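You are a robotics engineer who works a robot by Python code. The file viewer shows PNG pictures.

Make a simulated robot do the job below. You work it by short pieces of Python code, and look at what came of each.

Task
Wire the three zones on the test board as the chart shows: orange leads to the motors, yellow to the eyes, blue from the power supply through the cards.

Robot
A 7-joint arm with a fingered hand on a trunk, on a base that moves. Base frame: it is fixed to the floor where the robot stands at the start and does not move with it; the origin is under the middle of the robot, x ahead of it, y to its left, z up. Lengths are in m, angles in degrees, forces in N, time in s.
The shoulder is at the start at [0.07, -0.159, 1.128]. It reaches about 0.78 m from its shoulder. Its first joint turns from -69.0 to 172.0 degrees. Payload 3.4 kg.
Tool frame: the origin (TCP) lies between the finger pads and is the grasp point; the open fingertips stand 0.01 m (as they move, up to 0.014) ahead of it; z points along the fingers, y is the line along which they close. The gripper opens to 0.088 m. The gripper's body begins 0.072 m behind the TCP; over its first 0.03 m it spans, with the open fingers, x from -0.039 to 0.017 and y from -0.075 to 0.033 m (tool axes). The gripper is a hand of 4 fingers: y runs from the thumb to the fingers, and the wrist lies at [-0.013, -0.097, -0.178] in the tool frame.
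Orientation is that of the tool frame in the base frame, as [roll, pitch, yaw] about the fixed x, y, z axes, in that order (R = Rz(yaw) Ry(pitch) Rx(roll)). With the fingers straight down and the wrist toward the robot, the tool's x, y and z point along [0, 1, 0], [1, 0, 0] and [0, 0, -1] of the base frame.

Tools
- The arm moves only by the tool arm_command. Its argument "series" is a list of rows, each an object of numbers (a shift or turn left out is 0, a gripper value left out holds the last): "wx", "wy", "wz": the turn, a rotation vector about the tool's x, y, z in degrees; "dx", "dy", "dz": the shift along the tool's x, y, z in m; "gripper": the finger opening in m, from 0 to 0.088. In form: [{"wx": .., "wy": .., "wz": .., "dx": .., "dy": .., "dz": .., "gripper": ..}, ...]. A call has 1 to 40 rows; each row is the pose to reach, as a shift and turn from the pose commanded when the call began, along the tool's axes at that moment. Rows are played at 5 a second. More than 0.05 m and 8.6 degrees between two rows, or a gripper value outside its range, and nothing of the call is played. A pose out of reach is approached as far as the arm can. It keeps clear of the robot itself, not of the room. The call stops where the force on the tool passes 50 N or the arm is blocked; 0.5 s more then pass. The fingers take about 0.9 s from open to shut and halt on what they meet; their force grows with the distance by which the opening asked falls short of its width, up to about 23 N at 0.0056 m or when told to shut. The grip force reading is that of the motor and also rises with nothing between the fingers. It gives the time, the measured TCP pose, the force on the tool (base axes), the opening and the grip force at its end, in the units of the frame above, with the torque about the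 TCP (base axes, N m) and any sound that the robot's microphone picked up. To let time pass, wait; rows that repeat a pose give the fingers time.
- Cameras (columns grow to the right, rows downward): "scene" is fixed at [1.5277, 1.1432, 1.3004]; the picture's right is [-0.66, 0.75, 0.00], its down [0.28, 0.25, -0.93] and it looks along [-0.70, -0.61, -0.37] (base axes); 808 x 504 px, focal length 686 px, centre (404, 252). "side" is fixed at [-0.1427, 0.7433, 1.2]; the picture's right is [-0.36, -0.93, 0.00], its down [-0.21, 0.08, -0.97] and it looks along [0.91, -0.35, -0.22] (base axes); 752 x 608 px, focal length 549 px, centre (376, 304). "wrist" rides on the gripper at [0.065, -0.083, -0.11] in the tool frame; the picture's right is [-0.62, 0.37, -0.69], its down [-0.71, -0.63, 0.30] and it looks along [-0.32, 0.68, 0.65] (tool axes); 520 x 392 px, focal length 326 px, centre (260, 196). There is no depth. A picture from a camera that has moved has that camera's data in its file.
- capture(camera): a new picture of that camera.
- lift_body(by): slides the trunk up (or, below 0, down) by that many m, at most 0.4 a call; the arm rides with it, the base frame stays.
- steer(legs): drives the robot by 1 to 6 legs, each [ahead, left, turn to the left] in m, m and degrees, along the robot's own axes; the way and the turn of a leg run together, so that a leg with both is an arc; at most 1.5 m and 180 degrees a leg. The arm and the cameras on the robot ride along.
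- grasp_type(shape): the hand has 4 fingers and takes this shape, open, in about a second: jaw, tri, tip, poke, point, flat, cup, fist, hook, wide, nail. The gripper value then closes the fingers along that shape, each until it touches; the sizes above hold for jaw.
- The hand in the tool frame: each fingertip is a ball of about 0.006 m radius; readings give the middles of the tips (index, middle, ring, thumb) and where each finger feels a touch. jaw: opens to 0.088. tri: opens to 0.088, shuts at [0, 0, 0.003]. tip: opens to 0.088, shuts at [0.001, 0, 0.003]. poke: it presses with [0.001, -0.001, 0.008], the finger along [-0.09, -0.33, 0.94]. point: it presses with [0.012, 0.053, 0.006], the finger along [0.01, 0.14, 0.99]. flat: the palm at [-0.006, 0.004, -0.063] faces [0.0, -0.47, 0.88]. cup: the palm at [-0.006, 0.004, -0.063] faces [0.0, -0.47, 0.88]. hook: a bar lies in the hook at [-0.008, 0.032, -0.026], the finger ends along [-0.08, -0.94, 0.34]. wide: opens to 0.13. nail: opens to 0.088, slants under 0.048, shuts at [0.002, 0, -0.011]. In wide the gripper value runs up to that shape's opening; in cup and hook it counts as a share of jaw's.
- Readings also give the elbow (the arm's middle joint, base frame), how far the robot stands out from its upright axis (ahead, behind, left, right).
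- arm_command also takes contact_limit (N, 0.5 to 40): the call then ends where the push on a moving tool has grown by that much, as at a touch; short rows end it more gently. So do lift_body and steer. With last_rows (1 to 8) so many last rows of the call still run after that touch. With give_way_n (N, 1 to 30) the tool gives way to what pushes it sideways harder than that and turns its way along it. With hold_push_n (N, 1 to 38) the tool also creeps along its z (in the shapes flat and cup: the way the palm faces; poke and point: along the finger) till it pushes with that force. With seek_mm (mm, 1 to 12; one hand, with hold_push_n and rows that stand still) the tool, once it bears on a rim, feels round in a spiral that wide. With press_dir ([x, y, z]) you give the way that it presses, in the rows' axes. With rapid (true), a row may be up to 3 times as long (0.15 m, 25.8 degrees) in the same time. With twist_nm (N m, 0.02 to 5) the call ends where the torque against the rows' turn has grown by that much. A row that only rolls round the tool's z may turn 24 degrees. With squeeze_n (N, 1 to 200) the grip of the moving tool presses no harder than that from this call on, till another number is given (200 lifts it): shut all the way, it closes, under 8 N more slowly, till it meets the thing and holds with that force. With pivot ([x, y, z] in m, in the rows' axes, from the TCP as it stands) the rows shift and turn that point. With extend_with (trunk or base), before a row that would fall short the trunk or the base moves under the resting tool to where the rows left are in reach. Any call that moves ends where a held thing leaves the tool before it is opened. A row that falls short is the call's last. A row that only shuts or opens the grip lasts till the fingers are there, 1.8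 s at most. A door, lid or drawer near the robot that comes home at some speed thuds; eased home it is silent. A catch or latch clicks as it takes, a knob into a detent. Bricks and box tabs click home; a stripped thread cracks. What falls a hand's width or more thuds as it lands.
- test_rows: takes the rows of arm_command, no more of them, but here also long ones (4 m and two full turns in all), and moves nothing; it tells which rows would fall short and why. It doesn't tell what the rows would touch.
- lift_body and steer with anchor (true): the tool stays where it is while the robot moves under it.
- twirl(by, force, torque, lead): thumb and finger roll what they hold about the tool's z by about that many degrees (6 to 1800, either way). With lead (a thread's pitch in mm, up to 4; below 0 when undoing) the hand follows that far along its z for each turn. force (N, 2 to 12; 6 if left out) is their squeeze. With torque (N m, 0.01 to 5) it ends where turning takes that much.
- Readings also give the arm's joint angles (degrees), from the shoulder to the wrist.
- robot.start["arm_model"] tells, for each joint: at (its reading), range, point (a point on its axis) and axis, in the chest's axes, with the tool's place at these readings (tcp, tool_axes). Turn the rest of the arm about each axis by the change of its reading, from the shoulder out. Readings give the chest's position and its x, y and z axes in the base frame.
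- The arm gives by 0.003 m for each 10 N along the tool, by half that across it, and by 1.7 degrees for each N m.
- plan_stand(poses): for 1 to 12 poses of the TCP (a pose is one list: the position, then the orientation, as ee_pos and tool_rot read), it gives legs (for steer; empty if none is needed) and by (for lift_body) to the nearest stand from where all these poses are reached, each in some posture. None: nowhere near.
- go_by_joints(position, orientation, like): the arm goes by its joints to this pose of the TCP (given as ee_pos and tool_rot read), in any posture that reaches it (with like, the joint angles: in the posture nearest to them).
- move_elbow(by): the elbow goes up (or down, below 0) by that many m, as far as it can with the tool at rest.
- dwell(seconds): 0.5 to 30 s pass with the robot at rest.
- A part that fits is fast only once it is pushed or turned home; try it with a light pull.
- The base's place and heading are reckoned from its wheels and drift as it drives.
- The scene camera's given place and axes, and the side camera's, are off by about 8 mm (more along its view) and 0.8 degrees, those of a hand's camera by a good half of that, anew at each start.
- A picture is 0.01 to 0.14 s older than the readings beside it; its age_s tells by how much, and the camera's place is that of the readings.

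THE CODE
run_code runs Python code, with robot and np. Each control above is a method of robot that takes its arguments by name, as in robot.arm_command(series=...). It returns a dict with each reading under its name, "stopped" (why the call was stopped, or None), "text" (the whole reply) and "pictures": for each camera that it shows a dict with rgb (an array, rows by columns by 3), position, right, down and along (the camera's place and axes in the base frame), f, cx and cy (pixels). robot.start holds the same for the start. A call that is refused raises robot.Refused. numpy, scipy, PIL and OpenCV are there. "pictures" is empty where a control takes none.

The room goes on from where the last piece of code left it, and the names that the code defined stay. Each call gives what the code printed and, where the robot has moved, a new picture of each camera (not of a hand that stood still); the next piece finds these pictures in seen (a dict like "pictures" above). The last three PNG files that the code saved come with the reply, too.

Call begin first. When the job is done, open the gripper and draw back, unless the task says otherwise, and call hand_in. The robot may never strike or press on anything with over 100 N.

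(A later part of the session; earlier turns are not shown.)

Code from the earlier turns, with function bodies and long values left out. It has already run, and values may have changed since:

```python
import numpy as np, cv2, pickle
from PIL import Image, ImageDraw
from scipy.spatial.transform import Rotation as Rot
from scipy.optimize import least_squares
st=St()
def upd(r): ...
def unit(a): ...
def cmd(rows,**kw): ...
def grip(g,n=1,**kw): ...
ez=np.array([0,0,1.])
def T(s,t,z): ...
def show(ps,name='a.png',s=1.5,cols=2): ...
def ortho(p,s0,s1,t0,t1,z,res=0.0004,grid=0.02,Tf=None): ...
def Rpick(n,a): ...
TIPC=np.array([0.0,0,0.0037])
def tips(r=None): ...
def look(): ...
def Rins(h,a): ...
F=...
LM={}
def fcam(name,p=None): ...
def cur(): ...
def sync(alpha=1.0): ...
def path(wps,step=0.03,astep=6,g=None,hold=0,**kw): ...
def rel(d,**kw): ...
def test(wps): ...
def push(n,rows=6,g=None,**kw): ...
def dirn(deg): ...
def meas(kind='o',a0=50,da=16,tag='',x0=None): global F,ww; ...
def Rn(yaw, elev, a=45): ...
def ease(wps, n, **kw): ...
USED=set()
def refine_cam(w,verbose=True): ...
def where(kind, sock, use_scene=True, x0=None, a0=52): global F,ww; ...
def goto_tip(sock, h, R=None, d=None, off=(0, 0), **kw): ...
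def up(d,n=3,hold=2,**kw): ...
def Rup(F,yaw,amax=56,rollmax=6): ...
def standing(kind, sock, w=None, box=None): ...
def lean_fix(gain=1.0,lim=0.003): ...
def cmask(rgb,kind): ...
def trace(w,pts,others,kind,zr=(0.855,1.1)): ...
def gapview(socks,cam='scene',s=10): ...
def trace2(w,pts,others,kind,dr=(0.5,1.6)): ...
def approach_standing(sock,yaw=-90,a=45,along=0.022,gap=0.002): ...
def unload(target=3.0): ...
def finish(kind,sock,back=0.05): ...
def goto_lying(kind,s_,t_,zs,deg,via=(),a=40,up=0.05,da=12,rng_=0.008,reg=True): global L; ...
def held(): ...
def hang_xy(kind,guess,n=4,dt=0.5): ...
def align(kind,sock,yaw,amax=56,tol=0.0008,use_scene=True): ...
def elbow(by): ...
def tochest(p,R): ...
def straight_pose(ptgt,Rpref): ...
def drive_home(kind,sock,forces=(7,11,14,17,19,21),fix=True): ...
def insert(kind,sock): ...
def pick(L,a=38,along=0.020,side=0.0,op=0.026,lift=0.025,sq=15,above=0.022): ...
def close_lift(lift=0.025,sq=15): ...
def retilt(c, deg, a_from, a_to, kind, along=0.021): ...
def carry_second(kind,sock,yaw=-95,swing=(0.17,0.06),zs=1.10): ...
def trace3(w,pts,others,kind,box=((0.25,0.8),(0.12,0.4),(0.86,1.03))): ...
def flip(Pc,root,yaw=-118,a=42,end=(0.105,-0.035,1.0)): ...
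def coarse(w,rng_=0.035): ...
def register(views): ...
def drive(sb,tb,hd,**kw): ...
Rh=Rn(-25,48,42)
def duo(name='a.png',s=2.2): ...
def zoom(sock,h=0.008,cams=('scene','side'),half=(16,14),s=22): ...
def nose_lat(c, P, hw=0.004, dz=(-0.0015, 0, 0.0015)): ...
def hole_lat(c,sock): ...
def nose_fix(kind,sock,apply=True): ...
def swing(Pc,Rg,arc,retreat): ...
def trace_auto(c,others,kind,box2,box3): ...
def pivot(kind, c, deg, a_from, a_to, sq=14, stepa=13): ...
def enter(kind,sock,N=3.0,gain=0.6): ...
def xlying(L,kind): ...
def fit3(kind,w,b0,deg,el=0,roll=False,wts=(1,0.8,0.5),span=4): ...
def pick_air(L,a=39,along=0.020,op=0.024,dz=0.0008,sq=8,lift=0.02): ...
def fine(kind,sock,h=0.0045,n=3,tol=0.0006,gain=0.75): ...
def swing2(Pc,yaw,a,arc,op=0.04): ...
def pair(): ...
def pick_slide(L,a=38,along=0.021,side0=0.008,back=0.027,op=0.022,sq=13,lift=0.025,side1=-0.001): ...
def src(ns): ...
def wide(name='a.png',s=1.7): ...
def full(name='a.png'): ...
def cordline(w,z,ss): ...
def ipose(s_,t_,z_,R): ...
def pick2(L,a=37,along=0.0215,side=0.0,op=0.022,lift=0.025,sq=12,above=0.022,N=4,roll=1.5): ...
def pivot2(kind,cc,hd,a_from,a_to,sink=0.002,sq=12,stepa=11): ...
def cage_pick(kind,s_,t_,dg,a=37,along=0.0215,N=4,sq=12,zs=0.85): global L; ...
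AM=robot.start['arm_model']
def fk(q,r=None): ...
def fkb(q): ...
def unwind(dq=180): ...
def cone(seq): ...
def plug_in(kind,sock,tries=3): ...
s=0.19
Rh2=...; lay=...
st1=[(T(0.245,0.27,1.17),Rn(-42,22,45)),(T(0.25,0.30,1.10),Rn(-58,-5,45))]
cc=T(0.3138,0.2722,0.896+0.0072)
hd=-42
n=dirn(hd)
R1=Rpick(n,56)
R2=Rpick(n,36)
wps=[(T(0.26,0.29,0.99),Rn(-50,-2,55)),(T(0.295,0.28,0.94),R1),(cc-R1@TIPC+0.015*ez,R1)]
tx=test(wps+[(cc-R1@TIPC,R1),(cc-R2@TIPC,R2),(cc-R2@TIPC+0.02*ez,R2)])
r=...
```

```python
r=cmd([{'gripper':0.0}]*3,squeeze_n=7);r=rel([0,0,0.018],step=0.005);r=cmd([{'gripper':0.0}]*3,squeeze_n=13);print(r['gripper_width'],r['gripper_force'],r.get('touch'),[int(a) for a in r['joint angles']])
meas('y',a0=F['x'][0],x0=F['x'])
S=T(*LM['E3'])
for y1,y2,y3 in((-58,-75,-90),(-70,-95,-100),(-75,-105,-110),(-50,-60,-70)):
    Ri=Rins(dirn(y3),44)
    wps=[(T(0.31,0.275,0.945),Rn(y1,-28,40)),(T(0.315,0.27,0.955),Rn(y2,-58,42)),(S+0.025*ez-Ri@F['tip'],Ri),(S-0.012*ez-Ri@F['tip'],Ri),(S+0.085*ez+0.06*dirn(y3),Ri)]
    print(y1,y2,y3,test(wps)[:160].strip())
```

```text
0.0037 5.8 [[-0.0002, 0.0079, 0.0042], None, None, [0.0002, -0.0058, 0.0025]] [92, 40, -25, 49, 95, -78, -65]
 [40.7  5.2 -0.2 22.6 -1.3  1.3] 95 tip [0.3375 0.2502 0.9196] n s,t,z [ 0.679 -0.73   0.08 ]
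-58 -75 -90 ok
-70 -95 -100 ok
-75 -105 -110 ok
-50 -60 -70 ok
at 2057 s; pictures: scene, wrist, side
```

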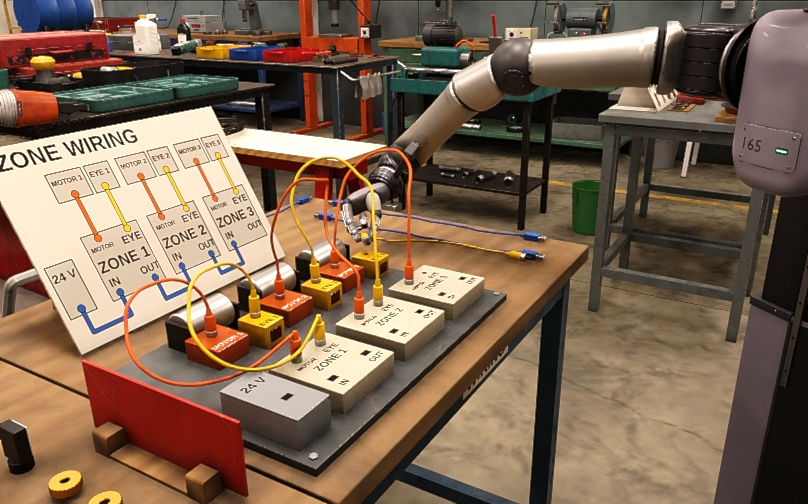

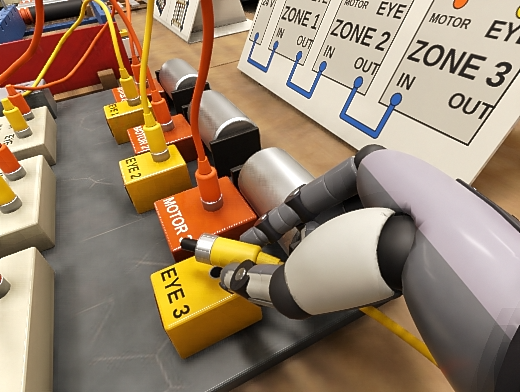

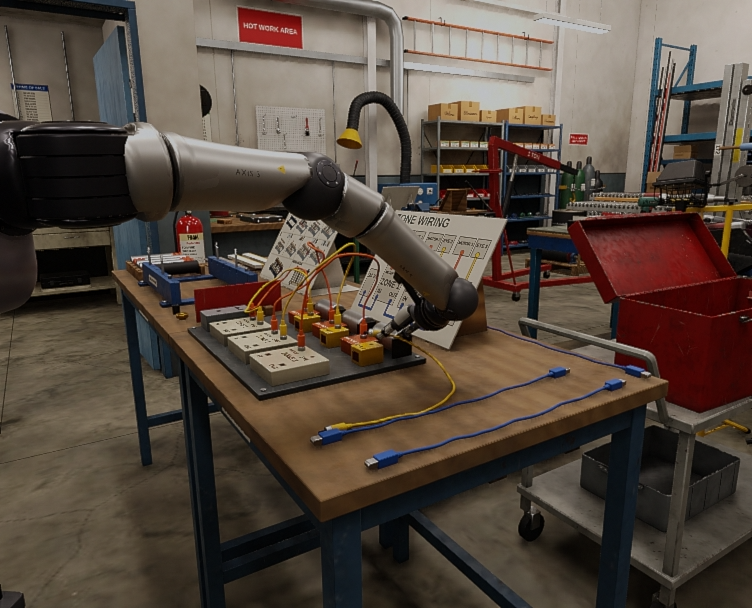

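```python
r=ease([(T(0.31,0.275,0.945),Rn(-58,-28,41)),(T(0.315,0.27,0.955),Rn(-75,-58,42))],20,hold=1);print(r['stopped'],held(),[int(a) for a in r['joint angles']])
elbow(0.25);sync();meas('y',a0=44,x0=F['x'])
Ri=Rup(F,-88);wps=[(S+0.025*ez-Ri@F['tip'],Ri)];tx=test(wps+[(S-0.012*ez-Ri@F['tip'],Ri)]);print(tx)
if tx=='ok' and held():
    r=ease(wps,16,hold=2);print(r['stopped'],held(),[int(a) for a in r['joint angles']]);where('y','E3',x0=F['x'],a0=F['x'][0]);Image.fromarray(st.im).save('b.png')
duo()
```

```text
None True [118, 10, -44, 88, 99, -51, -128]
elbow [0.6383, 0.6395, 1.3437] [126, 20, -33, 88, 87, -38, -130] 
 [45.2  5.4 -0.5 22.4 -1.4  0.6] 114 tip [0.3182 0.2517 0.9246] n s,t,z [ 0.062 -0.577 -0.815]
ok
None True [99, -12, -56, 108, 156, -72, -173]
 reg ['bM3', 'bE3', 'bM2', 'bE2', 'E3'] shift [-0.1 -0.6  0.3] rms 0.59
 scene shift [-0.4 -0.6] q 1.31
 fit [44.   4.8 -0.9 22.4 -1.3  0.6] 122 | tip-socket mm [ 0.2  0.3 26.3] -> [ 0.4  0.5 26.3] | lean s,t [0.8 1.3] | cam z 0.982
at 2066 s; pictures: scene, wrist, side, b.png, a.png
```

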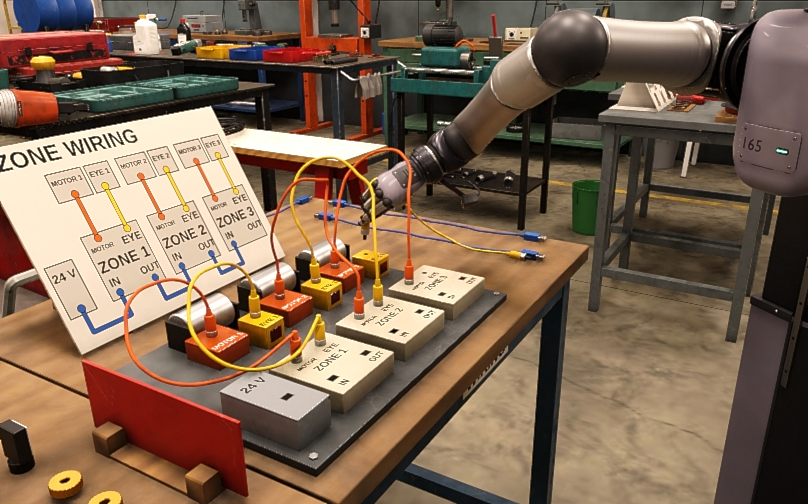

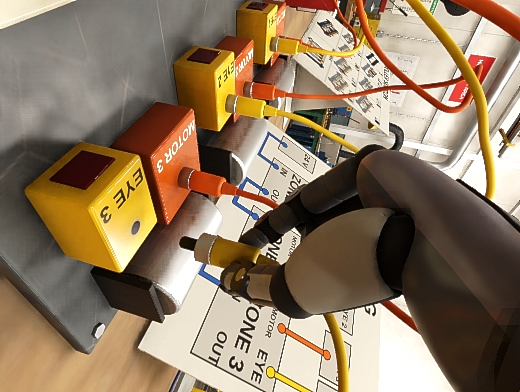

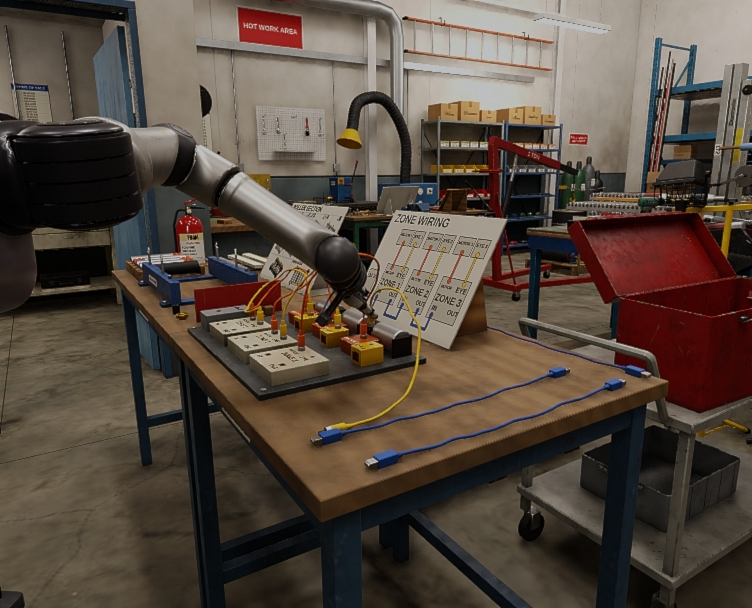

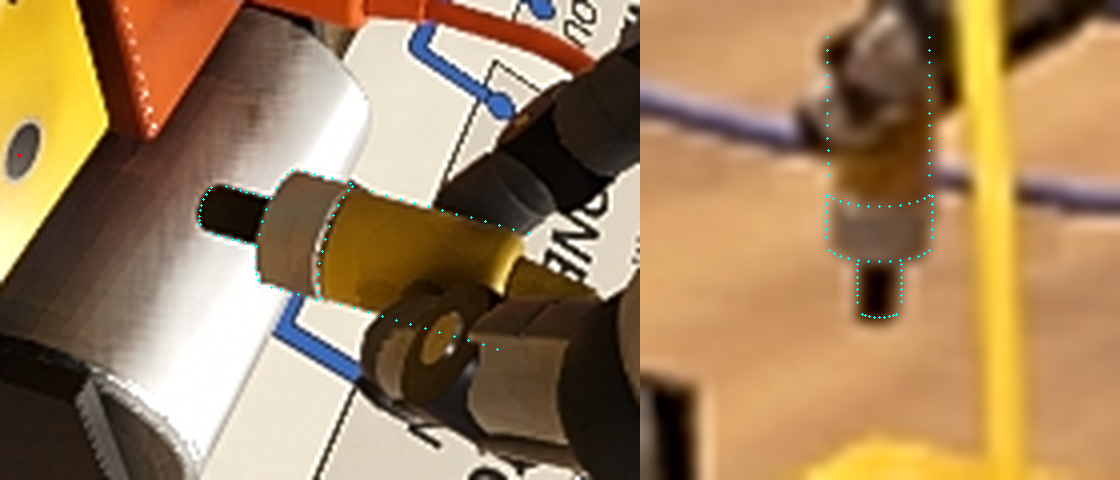

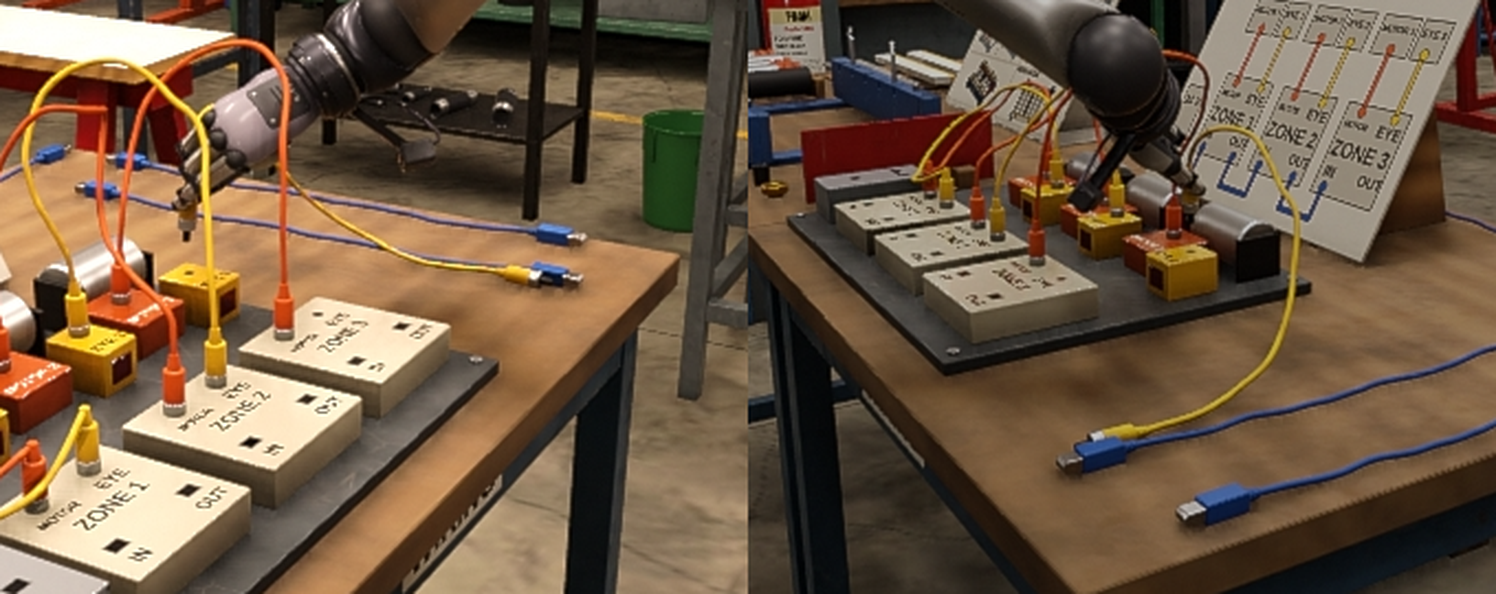

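```python
Ri=Rup(F,-70);wps=[(S+0.025*ez-Ri@F['tip'],Ri)];tx=test(wps+[(S-0.012*ez-Ri@F['tip'],Ri),(S+0.06*ez+0.06*dirn(-70),Ri)]);print(tx)
if tx=='ok':
    r=ease(wps,10,hold=2);print(r['stopped'],held(),[int(a) for a in r['joint angles']]);where('y','E3',x0=F['x'],a0=F['x'][0]);Image.fromarray(st.im).save('b.png')
duo()
```

```text
would fall short: row 2, 3 (row 2: joint 2, 5 at its end (1 is at the shoulder); short by 0.036 m and 0.0 degrees; another posture of the arm reaches the last pose; with extend_with the robot looks for a place from which the rows are in reach)
at 2066 s; pictures: scene, wrist, side, a.png
```

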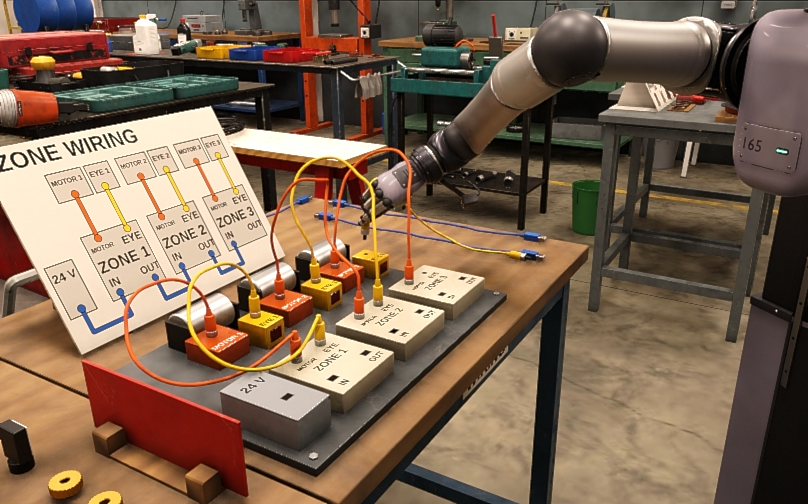

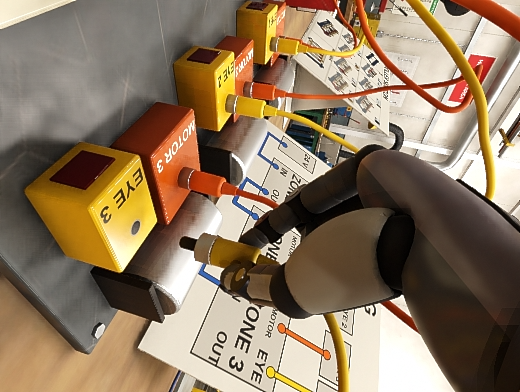

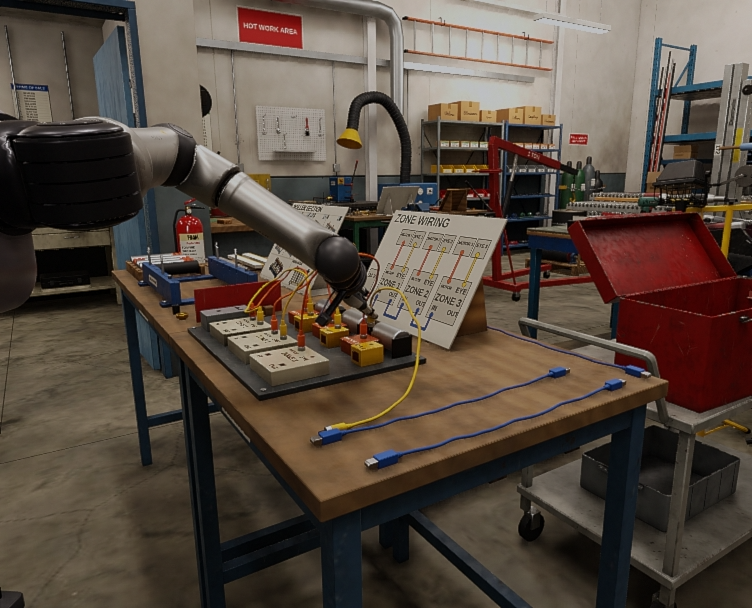

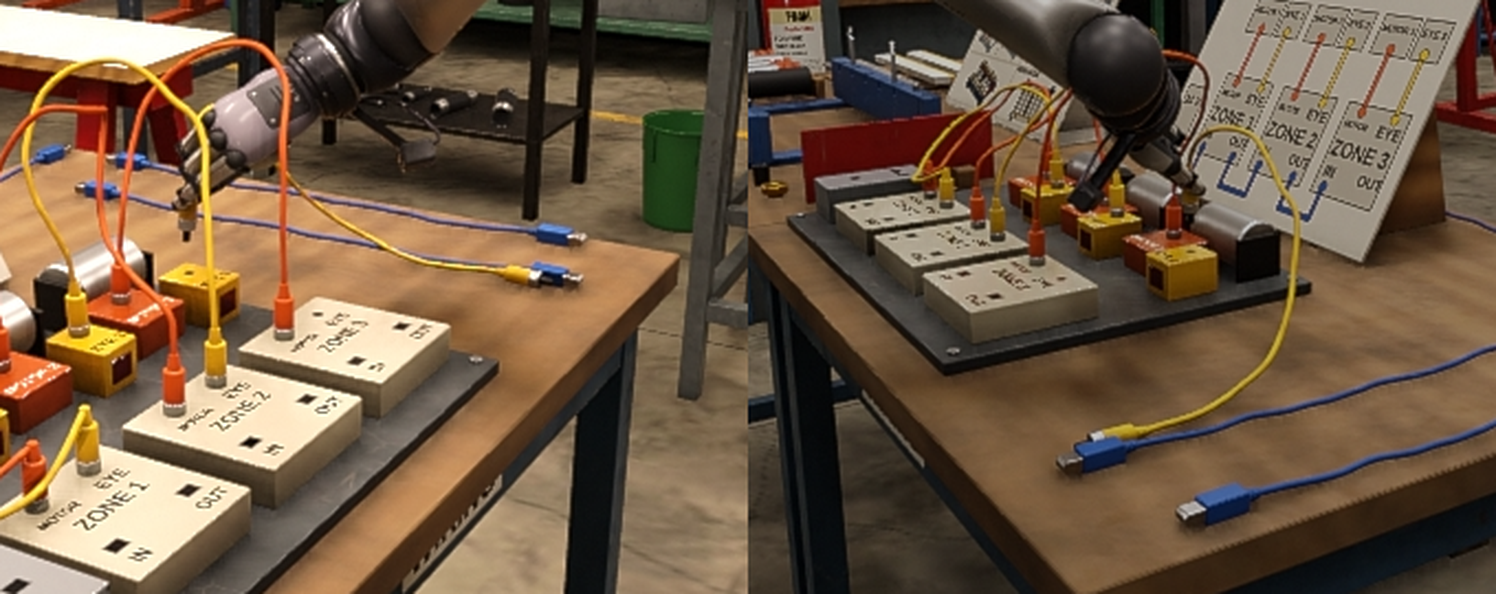

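```python
RG=np.array(AM['range'])
def ik(p,R,q0,w=None):
    def f(q):
        pp,RR=fkb(q);return np.r_[(pp-p)*1000,Rot.from_matrix(RR.T@R).as_rotvec(degrees=True)*3,(q-q0)*0.002 if w is None else w(q)]
    return least_squares(f,q0,method='lm').x
qc=np.array(st.r['joint angles'],float)
for yaw in(-80,-88,-96,-105,-115,-125):
    Ri=Rup(F,yaw);p=S-0.01*ez-Ri@F['tip'];out=[]
    for j3 in(-75,-65,-55,-45,-35):
        q=ik(p,Ri,qc,lambda q:np.r_[(q[2]-j3)*0.3,(q-qc)*0.001]);m=np.minimum(q-RG[:,0],RG[:,1]-q);out.append('j3 %d: j2 %d j5 %d j7 %d'%(q[2],q[1],q[4],q[6]))
    print(yaw,out)
```

```text
-80 ['j3 -74: j2 -23 j5 170 j7 -149', 'j3 -64: j2 -20 j5 167 j7 -158', 'j3 -54: j2 -15 j5 164 j7 -168', 'j3 -45: j2 -8 j5 161 j7 -180', 'j3 -35: j2 1 j5 159 j7 -194']
-88 ['j3 -74: j2 -19 j5 169 j7 -153', 'j3 -64: j2 -16 j5 164 j7 -162', 'j3 -54: j2 -11 j5 159 j7 -172', 'j3 -45: j2 -3 j5 153 j7 -184', 'j3 -35: j2 6 j5 149 j7 -197']
-96 ['j3 -74: j2 -15 j5 166 j7 -158', 'j3 -64: j2 -12 j5 160 j7 -167', 'j3 -55: j2 -6 j5 152 j7 -177', 'j3 -45: j2 1 j5 145 j7 -187', 'j3 -35: j2 11 j5 138 j7 -199']
-105 ['j3 -74: j2 -10 j5 163 j7 -163', 'j3 -64: j2 -6 j5 154 j7 -172', 'j3 -55: j2 -1 j5 145 j7 -181', 'j3 -45: j2 6 j5 136 j7 -190', 'j3 -35: j2 17 j5 126 j7 -200']
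-115 ['j3 -74: j2 -4 j5 158 j7 -168', 'j3 -64: j2 -1 j5 147 j7 -177', 'j3 -55: j2 4 j5 136 j7 -185', 'j3 -45: j2 11 j5 125 j7 -193', 'j3 -35: j2 22 j5 114 j7 -199']
-125 ['j3 -74: j2 0 j5 153 j7 -173', 'j3 -64: j2 4 j5 140 j7 -181', 'j3 -55: j2 9 j5 128 j7 -188', 'j3 -45: j2 16 j5 116 j7 -194', 'j3 -35: j2 25 j5 104 j7 -198']
at 2066 s; pictures: none, as the robot has not moved
```

```python
p,R=cur();tx=test([(p-0.038*ez,R),(p-0.026*ez+0.03*dirn(-88),R),(p+0.02*ez+0.06*dirn(-88),R)]);print(tx)
if tx=='ok':
    ok=plug_in('y','E3');print(ok,USED,[int(a) for a in st.r['joint angles']])
duo('b.png')
```

```text
would fall short: row 3 (row 3: the arm would meet the robot's body; short by 0.005 m and 0.0 degrees; another posture of the arm reaches the last pose; with extend_with the robot looks for a place from which the rows are in reach)
at 2066 s; pictures: scene, wrist, side, b.png
```

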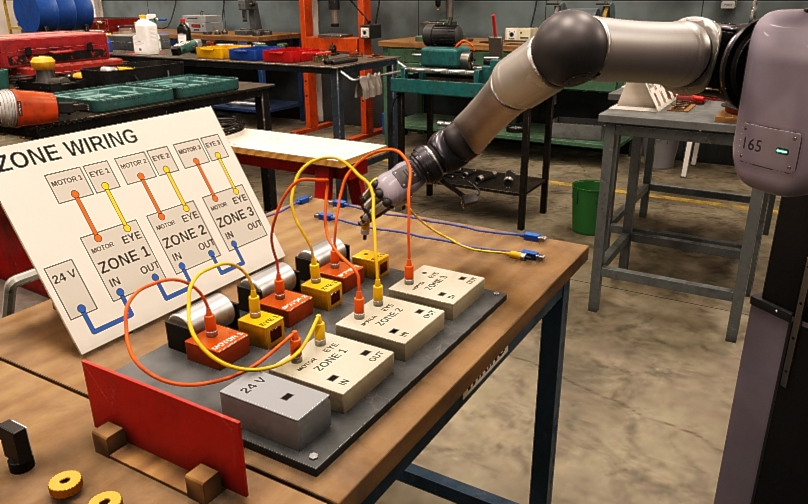

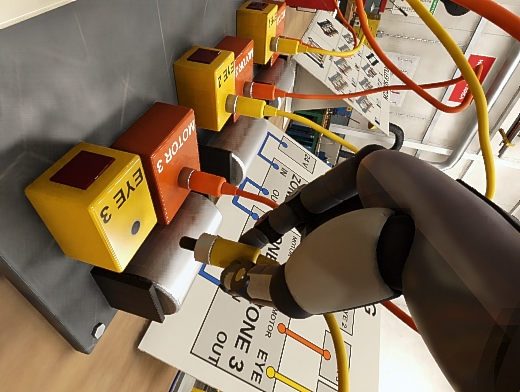

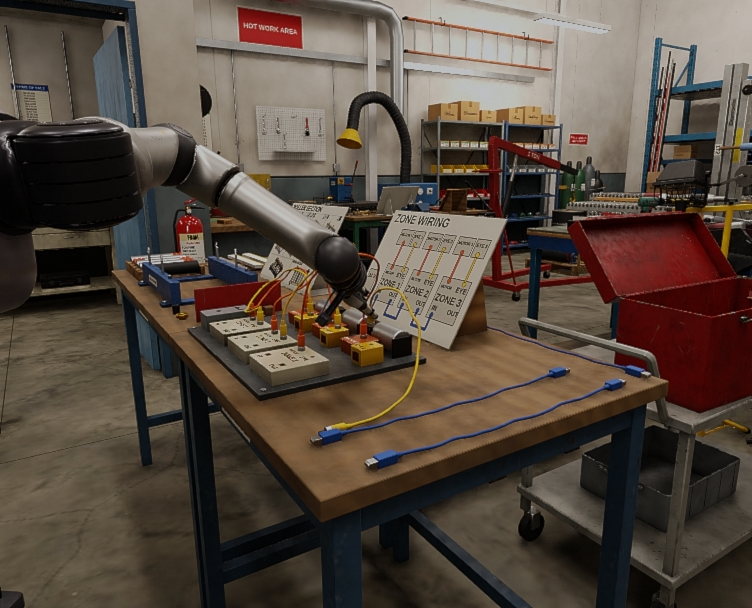

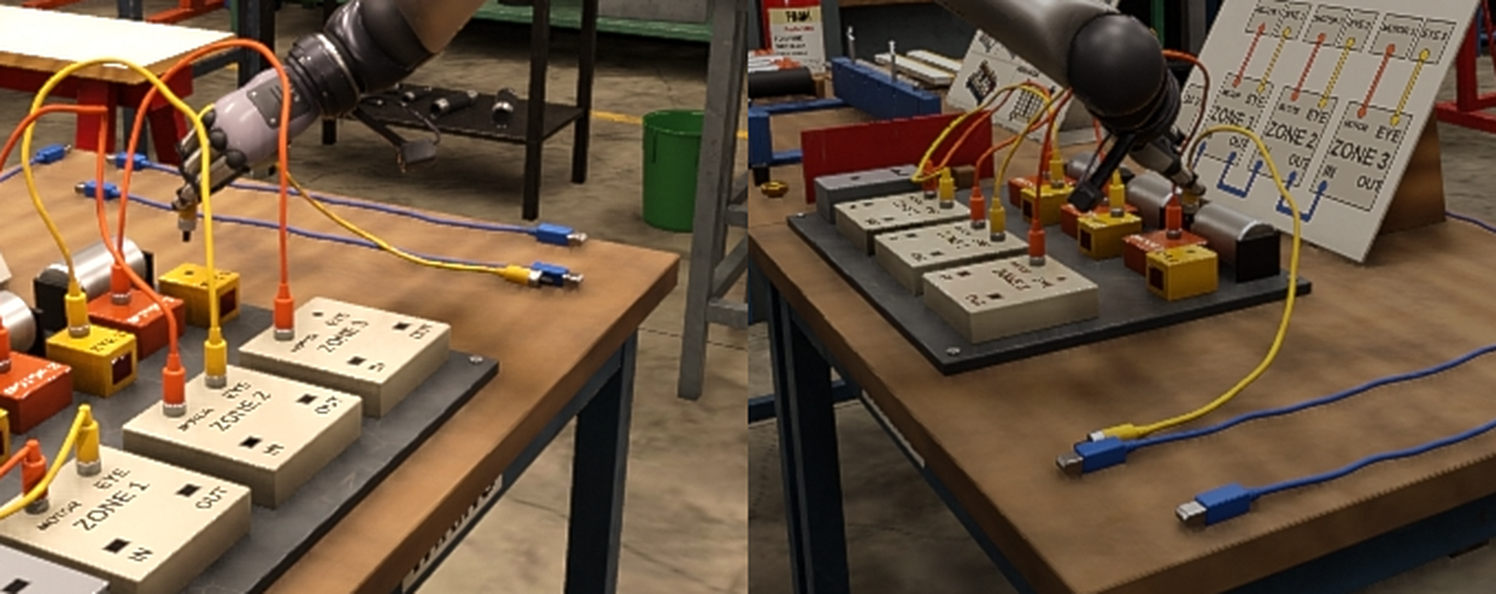

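```python
def finish2(kind,sock):
    f=unload();cmd([{'gripper':0.0}]*2,squeeze_n=8);USED.add(sock)
    cmd([{'gripper':0.028}]*3);sync();p,R=cur();h=unit(-R[:,2]*[1,1,0])
    path([(p+0.010*h+0.004*ez,R),(p+0.03*h+0.012*ez,R)],step=0.008,hold=2)
    return standing(kind,sock)
def plug_in(kind,sock,tries=3,fin=None):
    goto_tip(sock,0.008);where(kind,sock,x0=F['x'],a0=F['x'][0]);nose_fix(kind,sock);goto_tip(sock,0.0045)
    for k in range(tries):
        if not fine(kind,sock): print('not centred');continue
        im0=enter(kind,sock)
        if st.d[2]<0.0084 and np.hypot(*st.d[:2])<0.0006 or st.d[2]<0.008: break
        print('on the rim');up(0.005,2,3)
    else: Image.fromarray(zoom(sock)).save('b.png');return False
    ok,im=drive_home(kind,sock,forces=(6,9,12,14.5,17,19,21));ims=[im0,im]
    if ok: ims.append((fin or finish)(kind,sock))
    show(ims,s=0.8,cols=3);return ok
ok=plug_in('y','E3',fin=finish2);print(ok,USED,[int(a) for a in st.r['joint angles']])
duo('b.png')
```

```text
reg ['bM3', 'bE3', 'bM2', 'bE2', 'E3'] shift [ 0.4 -1.5 -0. ] rms 0.55
 scene shift [-1.  -0.8] q 1.3
 fit [45.3  5.3 -0.6 22.4 -1.3  0.6] 91 | tip-socket mm [-0.7 -1.3  8.4] -> [-0.3 -0.5  8.3] | lean s,t [0.3 0.1] | cam z 0.964
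   nose [-0.2  0.2]  scene -0.1 (w 5.4 q 146) side 0.7 (w 5.4 q 49) wrist -0.0
 reg ['bM3', 'bE3', 'bM2', 'bE2'] shift [ 1.3 -0.5  0.8] rms 0.15
 scene shift [-0.6 -0.8] q 1.21
 fit [45.5  6.1 -0.8 22.5 -1.1  0.6] 89 | tip-socket mm [-0.1 -1.5  3.3] -> [ 0.1 -1.1  3.3] | lean s,t [-0.6 -0.2] | cam z 0.959
   nose [-0.2 -0.3]  scene 0.4 (w 5.7 q 178) side 0.5 (w 5.8 q 78) wrist -0.7
entry [0.3, -0.15, 0.9]  sank 5.3
   fit [47.7  4.8  0.1 20.4 -2.6  0. ] 66 | gap 7.4 off [ 0.8 -0.4] | lean [ 0.8 -2.3]
6 N shift [ 0.3 -1. ] F [ 1.8 -0.2  4. ]  
   fit [43.5  5.4  2.6 19.8 -3.   0.5] 60 | gap 6.0 off [ 0.4 -0.2] | lean [0.1 2.1]
9 N shift [0.1 0.8] F [ 0.8 -0.3  8. ]  
   fit [47.7  7.3  1.  20.  -4.1  1.1] 56 | gap 4.4 off [ 0.1 -0.2] | lean [-1.6 -2. ]
12 N shift [-0.6 -0.7] F [ 1.1  0.7 11.2]  
   fit [46.5  5.6  0.1 19.6 -3.3  0.6] 55 | gap 4.4 off [ 0.2 -0.2] | lean [ 0.1 -0.6]
14.5 N shift [ 0.  -0.2] F [ 0.9  0.7 13.8]  
   fit [43.6  5.6 -0.4 19.2 -3.1  1. ] 52 | gap 4.5 off [ 0.2 -0.2] | lean [0.1 2.4]
17 N shift [0.  0.8] F [ 0.8  0.3 16.3]  
   fit [44.3  5.8 -1.4 19.3 -3.5  1.2] 52 | gap 4.2 off [ 0.1 -0.3] | lean [-0.1  1.8]
19 N shift [-0.   0.6] F [ 1.   0.7 15.2] snap 
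   fit [46.9  7.5  3.9 17.3 -3.2  1.4] 53 | gap 0.1 off [ 0.6 -0.1] | lean [-1.6 -0.9]
 standing E3 lean [7.8 7.9] gap mm 1.2 [ 0.6 -0.2] 59
True {'M2', 'cE2', 'M3', 'cM1', 'E1', 'cM2', 'E2', 'M1', 'cM3', 'cE1', 'E3'} [94, -17, -56, 113, 162, -75, -172]
at 2094 s; pictures: scene, wrist, side, a.png, b.png
```

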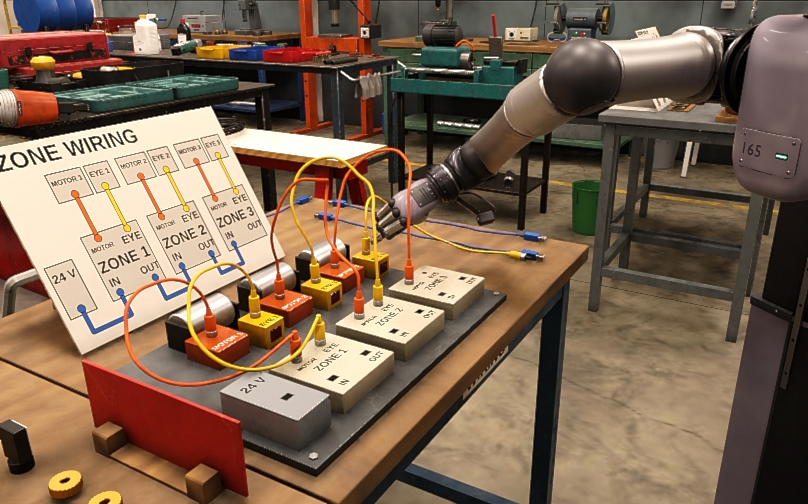

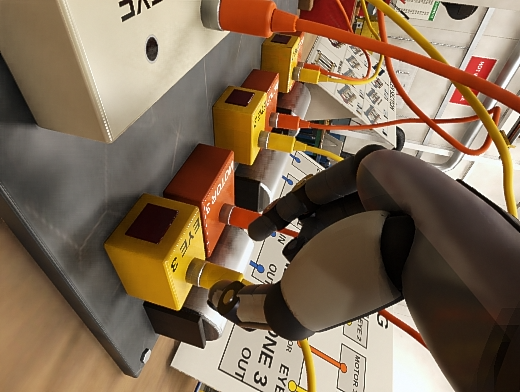

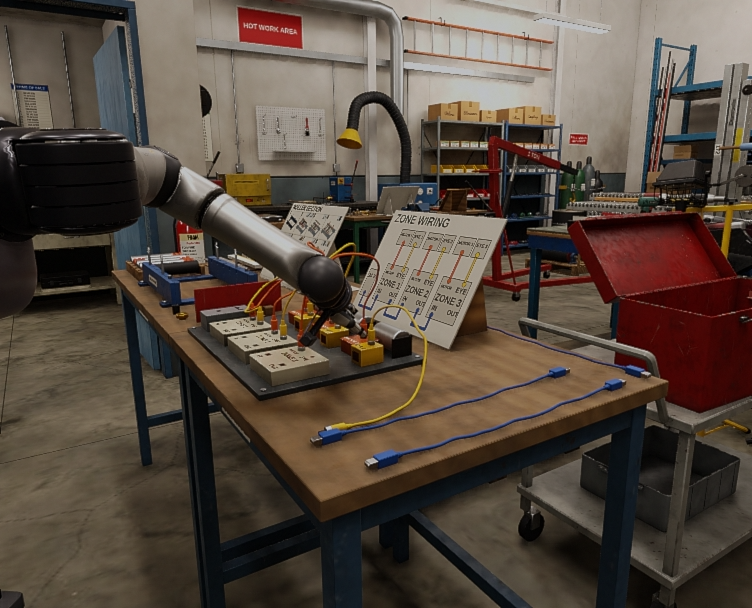

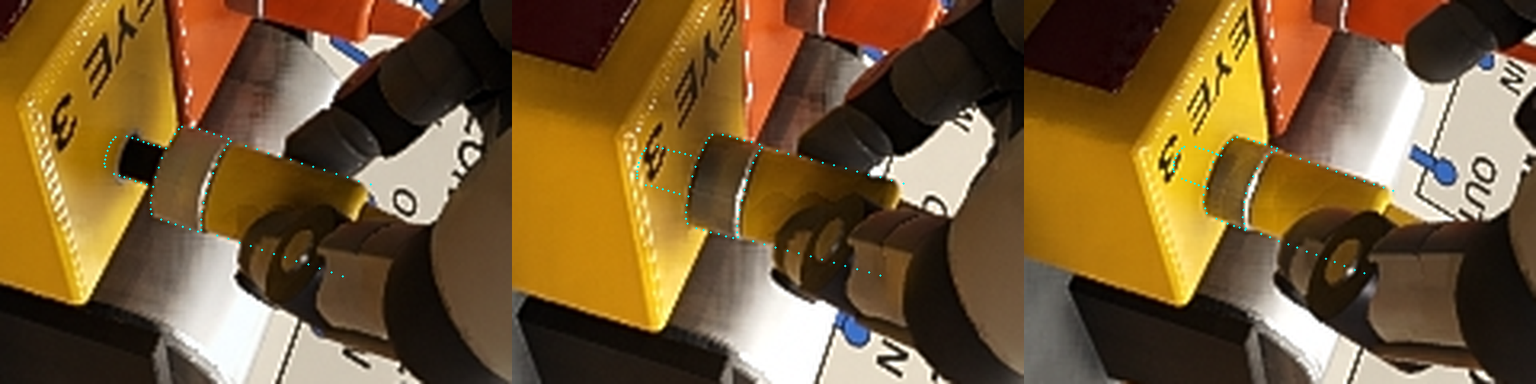

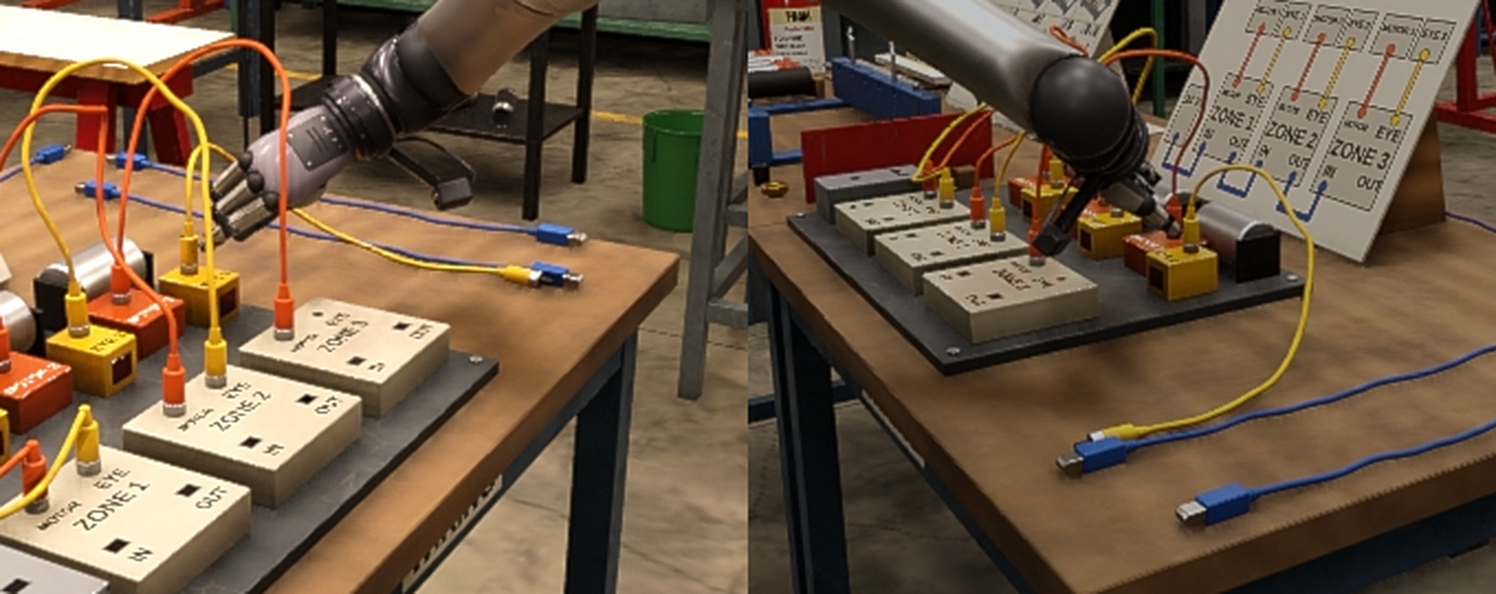

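```python
grip(0.013)
Rc=Rpick(dirn(-95),78)
wps=[(T(0.322,0.215,0.95),Rn(-90,-72)),(T(0.29,0.185,0.97),Rn(-90,-45)),(T(0.22,0.16,0.96),Rn(-92,-28)),(T(0.15,0.17,0.925),Rc)];tx=test(wps);print(tx)
if tx=='ok':
    r=ease(wps,28,hold=2);print(r['stopped'],[int(a) for a in r['joint angles']]);w=refine_cam(look())
    Image.fromarray(np.hstack([ortho(w,0.07,0.21,0.02,0.2,0.857,res=0.00025,grid=0.01),ortho(fcam('side'),0.07,0.21,0.02,0.2,0.857,res=0.00025,grid=0.01)])).save('a.png')
```

```text
ok
None [102, 22, -62, 88, 87, -95, -144]
 reg ['tE3', 'tO3', 'cE3', 'OUT3'] shift [0.9 0.  0.8] rms 0.23
at 2101 s; pictures: scene, wrist, side, a.png
```

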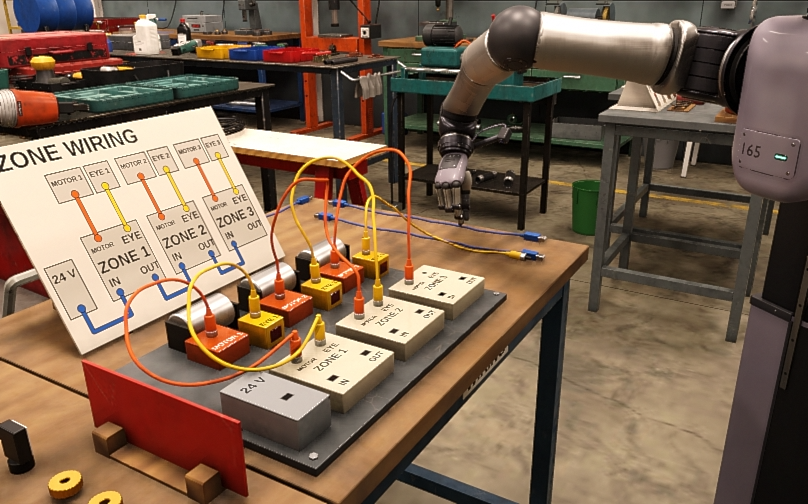

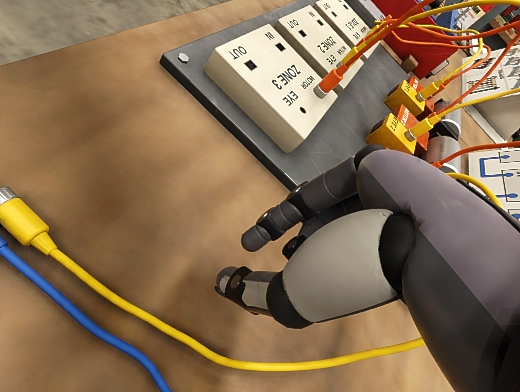

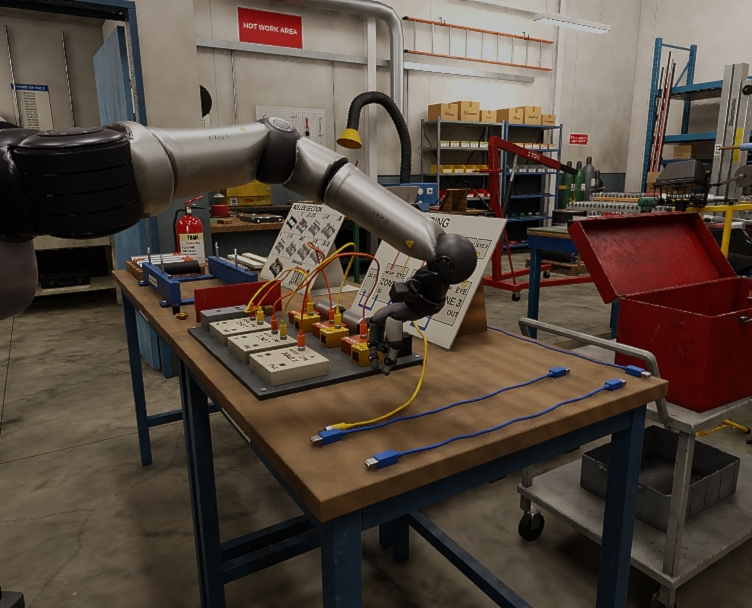

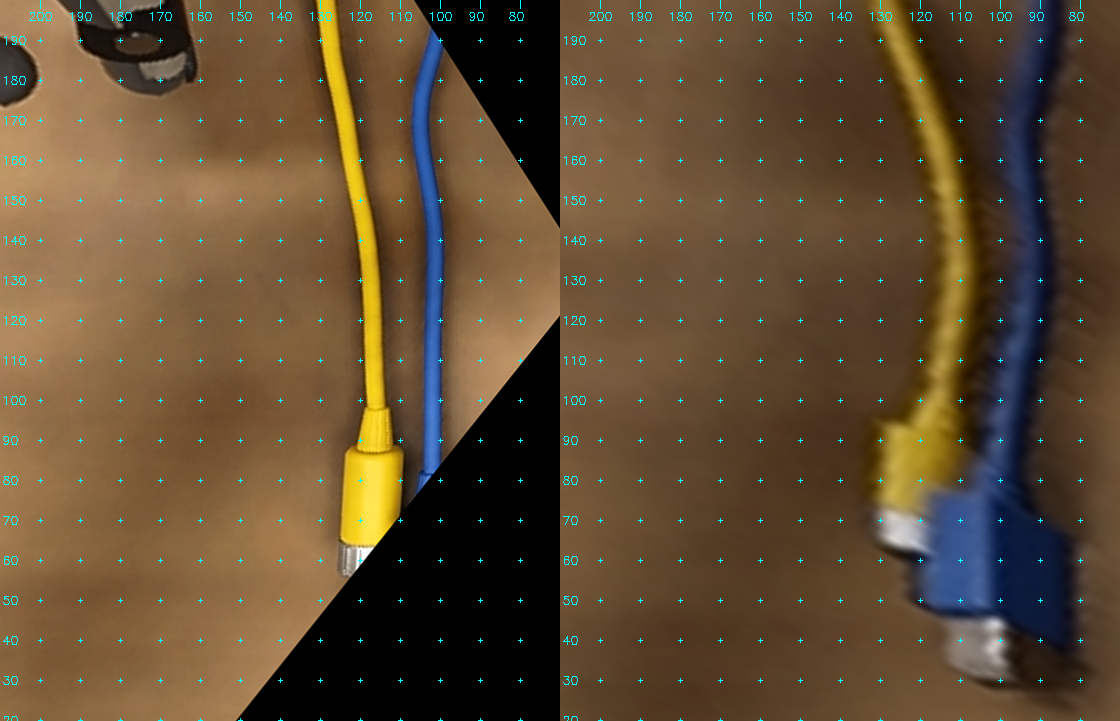

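```python
Rc=Rpick(dirn(-100),80);c=T(0.1265,0.183,0.857)
tx=test([(c-Rc@TIPC+0.02*ez,Rc),(c-Rc@TIPC,Rc),(T(0.235,0.205,0.865),Rpick(dirn(-80),80))]);print(tx)
if tx=='ok':
    r=ease([(c-Rc@TIPC+0.02*ez,Rc)],10);r=path([(c-Rc@TIPC+0.003*ez,Rc)],step=0.005,contact_limit=4,hold=1)
    r=push(2.5,8);print(r['stopped'],np.round(tips()[[0,3]],4))
    ims=[look()['rgb']]
    r=push(2.5,5,g=0.0,squeeze_n=6);r=rel([0,0,0.004],step=0.002,hold=2);print(r.get('touch'),r['gripper_width'],np.round(tips()[[0,3]],4))
    ims.append(look()['rgb'])
    R2=Rpick(dirn(-82),80)
    r=path([(T(0.235,0.205,0.863)-R2@TIPC,R2)],step=0.005,astep=3,hold=2,contact_limit=2);print(r['stopped'])
    ims.append(look()['rgb']);show(ims,s=1,cols=3);duo('b.png')
```

```text
ok
None [[0.14   0.182  0.8562]
 [0.1143 0.1865 0.8563]]
None 0.0001 [[0.1325 0.1814 0.8608]
 [0.1198 0.1846 0.8603]]
None
at 2115 s; pictures: scene, wrist, side, a.png, b.png
```

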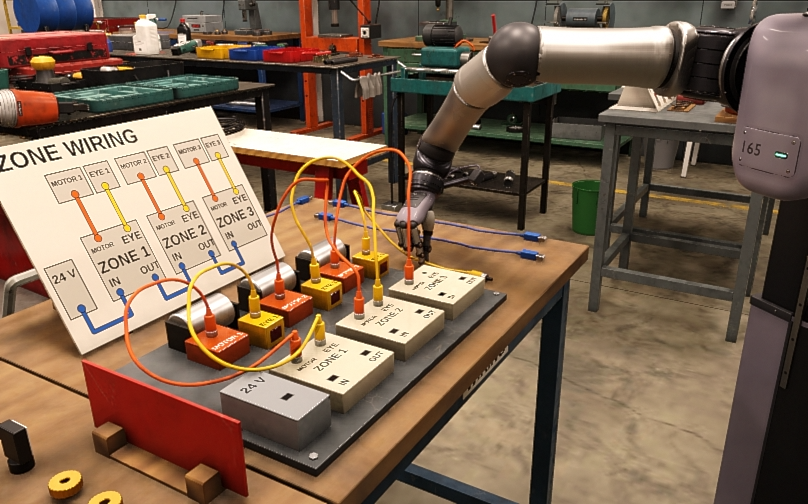

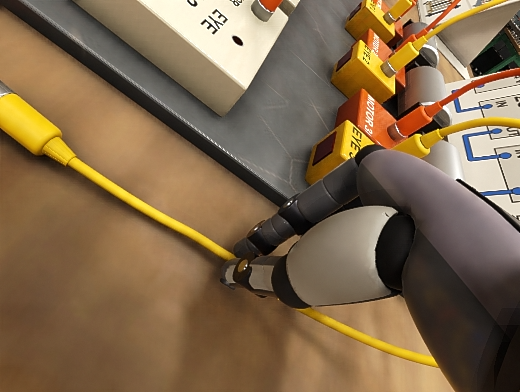

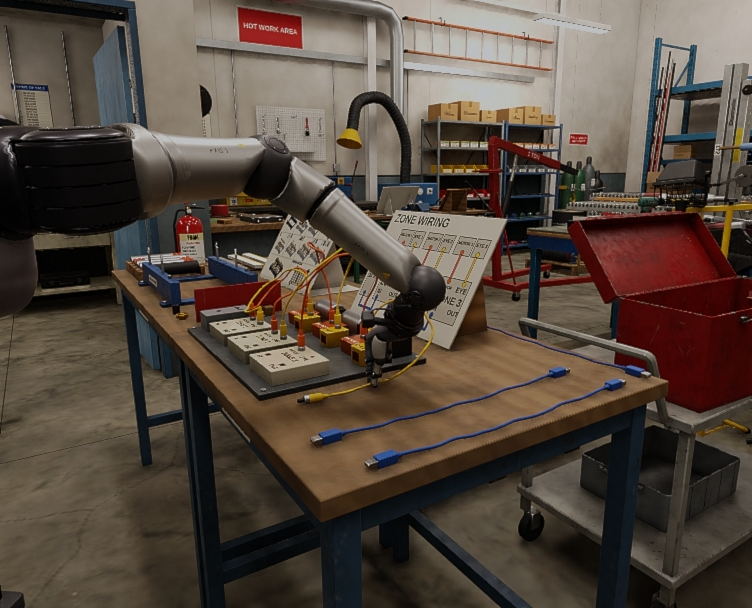

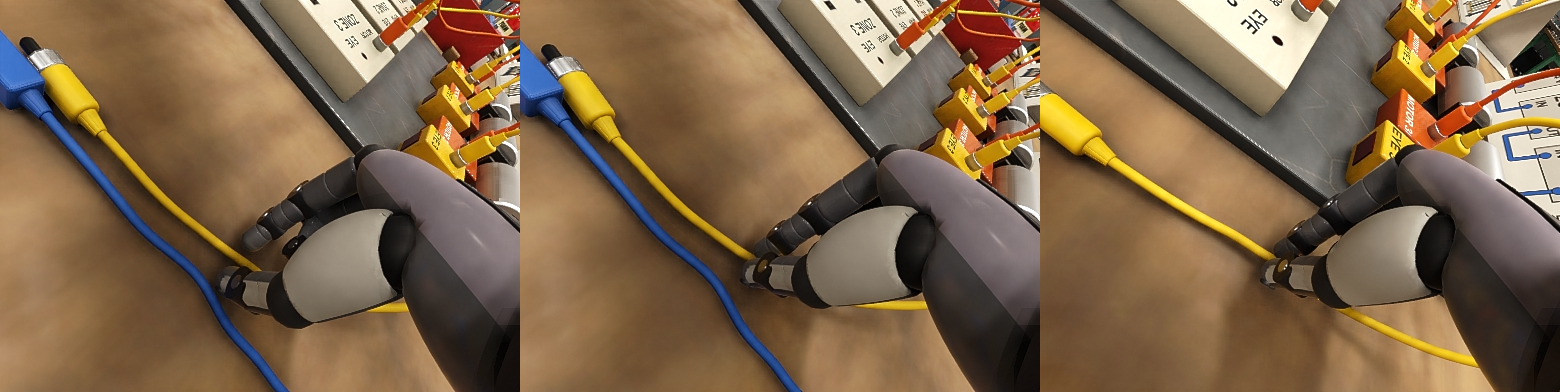

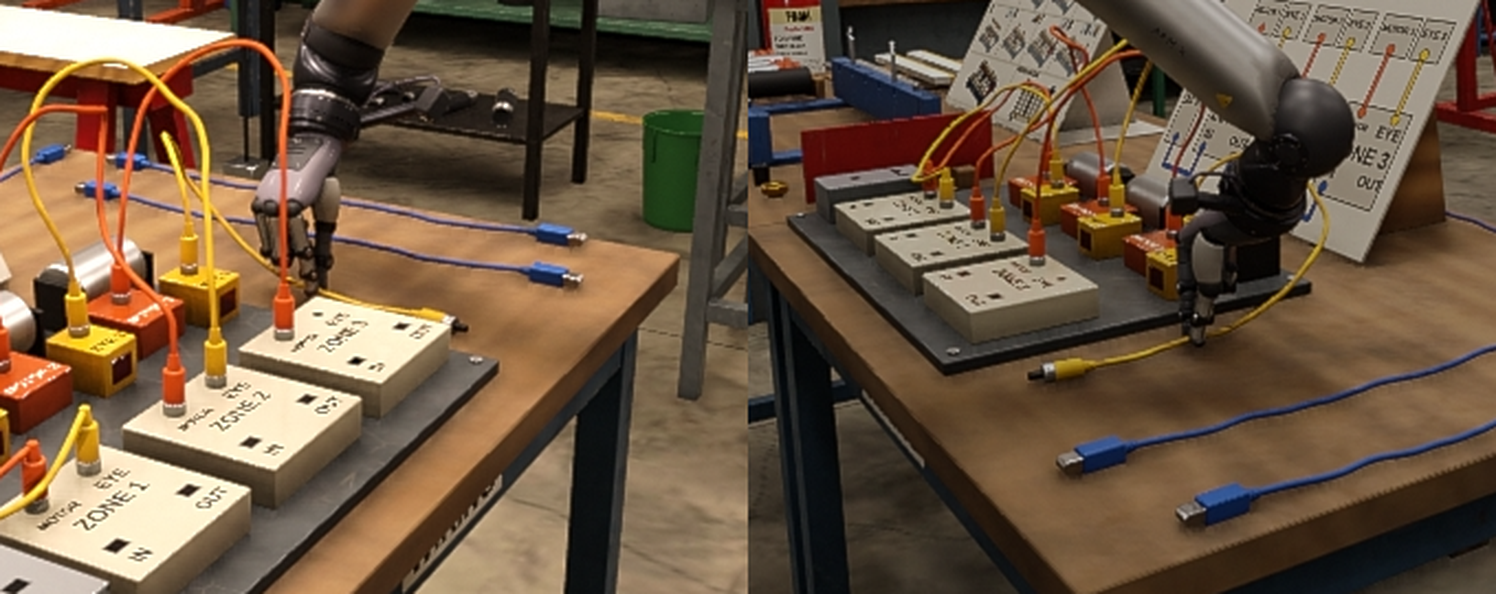

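```python
r=path([(T(0.24,0.225,0.861)-R2@TIPC,R2)],step=0.005,hold=3,contact_limit=2);r=cmd([{'gripper':0.022}]*3);sync();r=up(0.035,4,2)
r=upd(robot.dwell(seconds=2))
Image.fromarray(ortho(fcam('side'),0.07,0.30,0.02,0.26,0.857,res=0.0004,grid=0.02)).save('a.png')
```

```text
at 2122 s; pictures: scene, wrist, side, a.png
```

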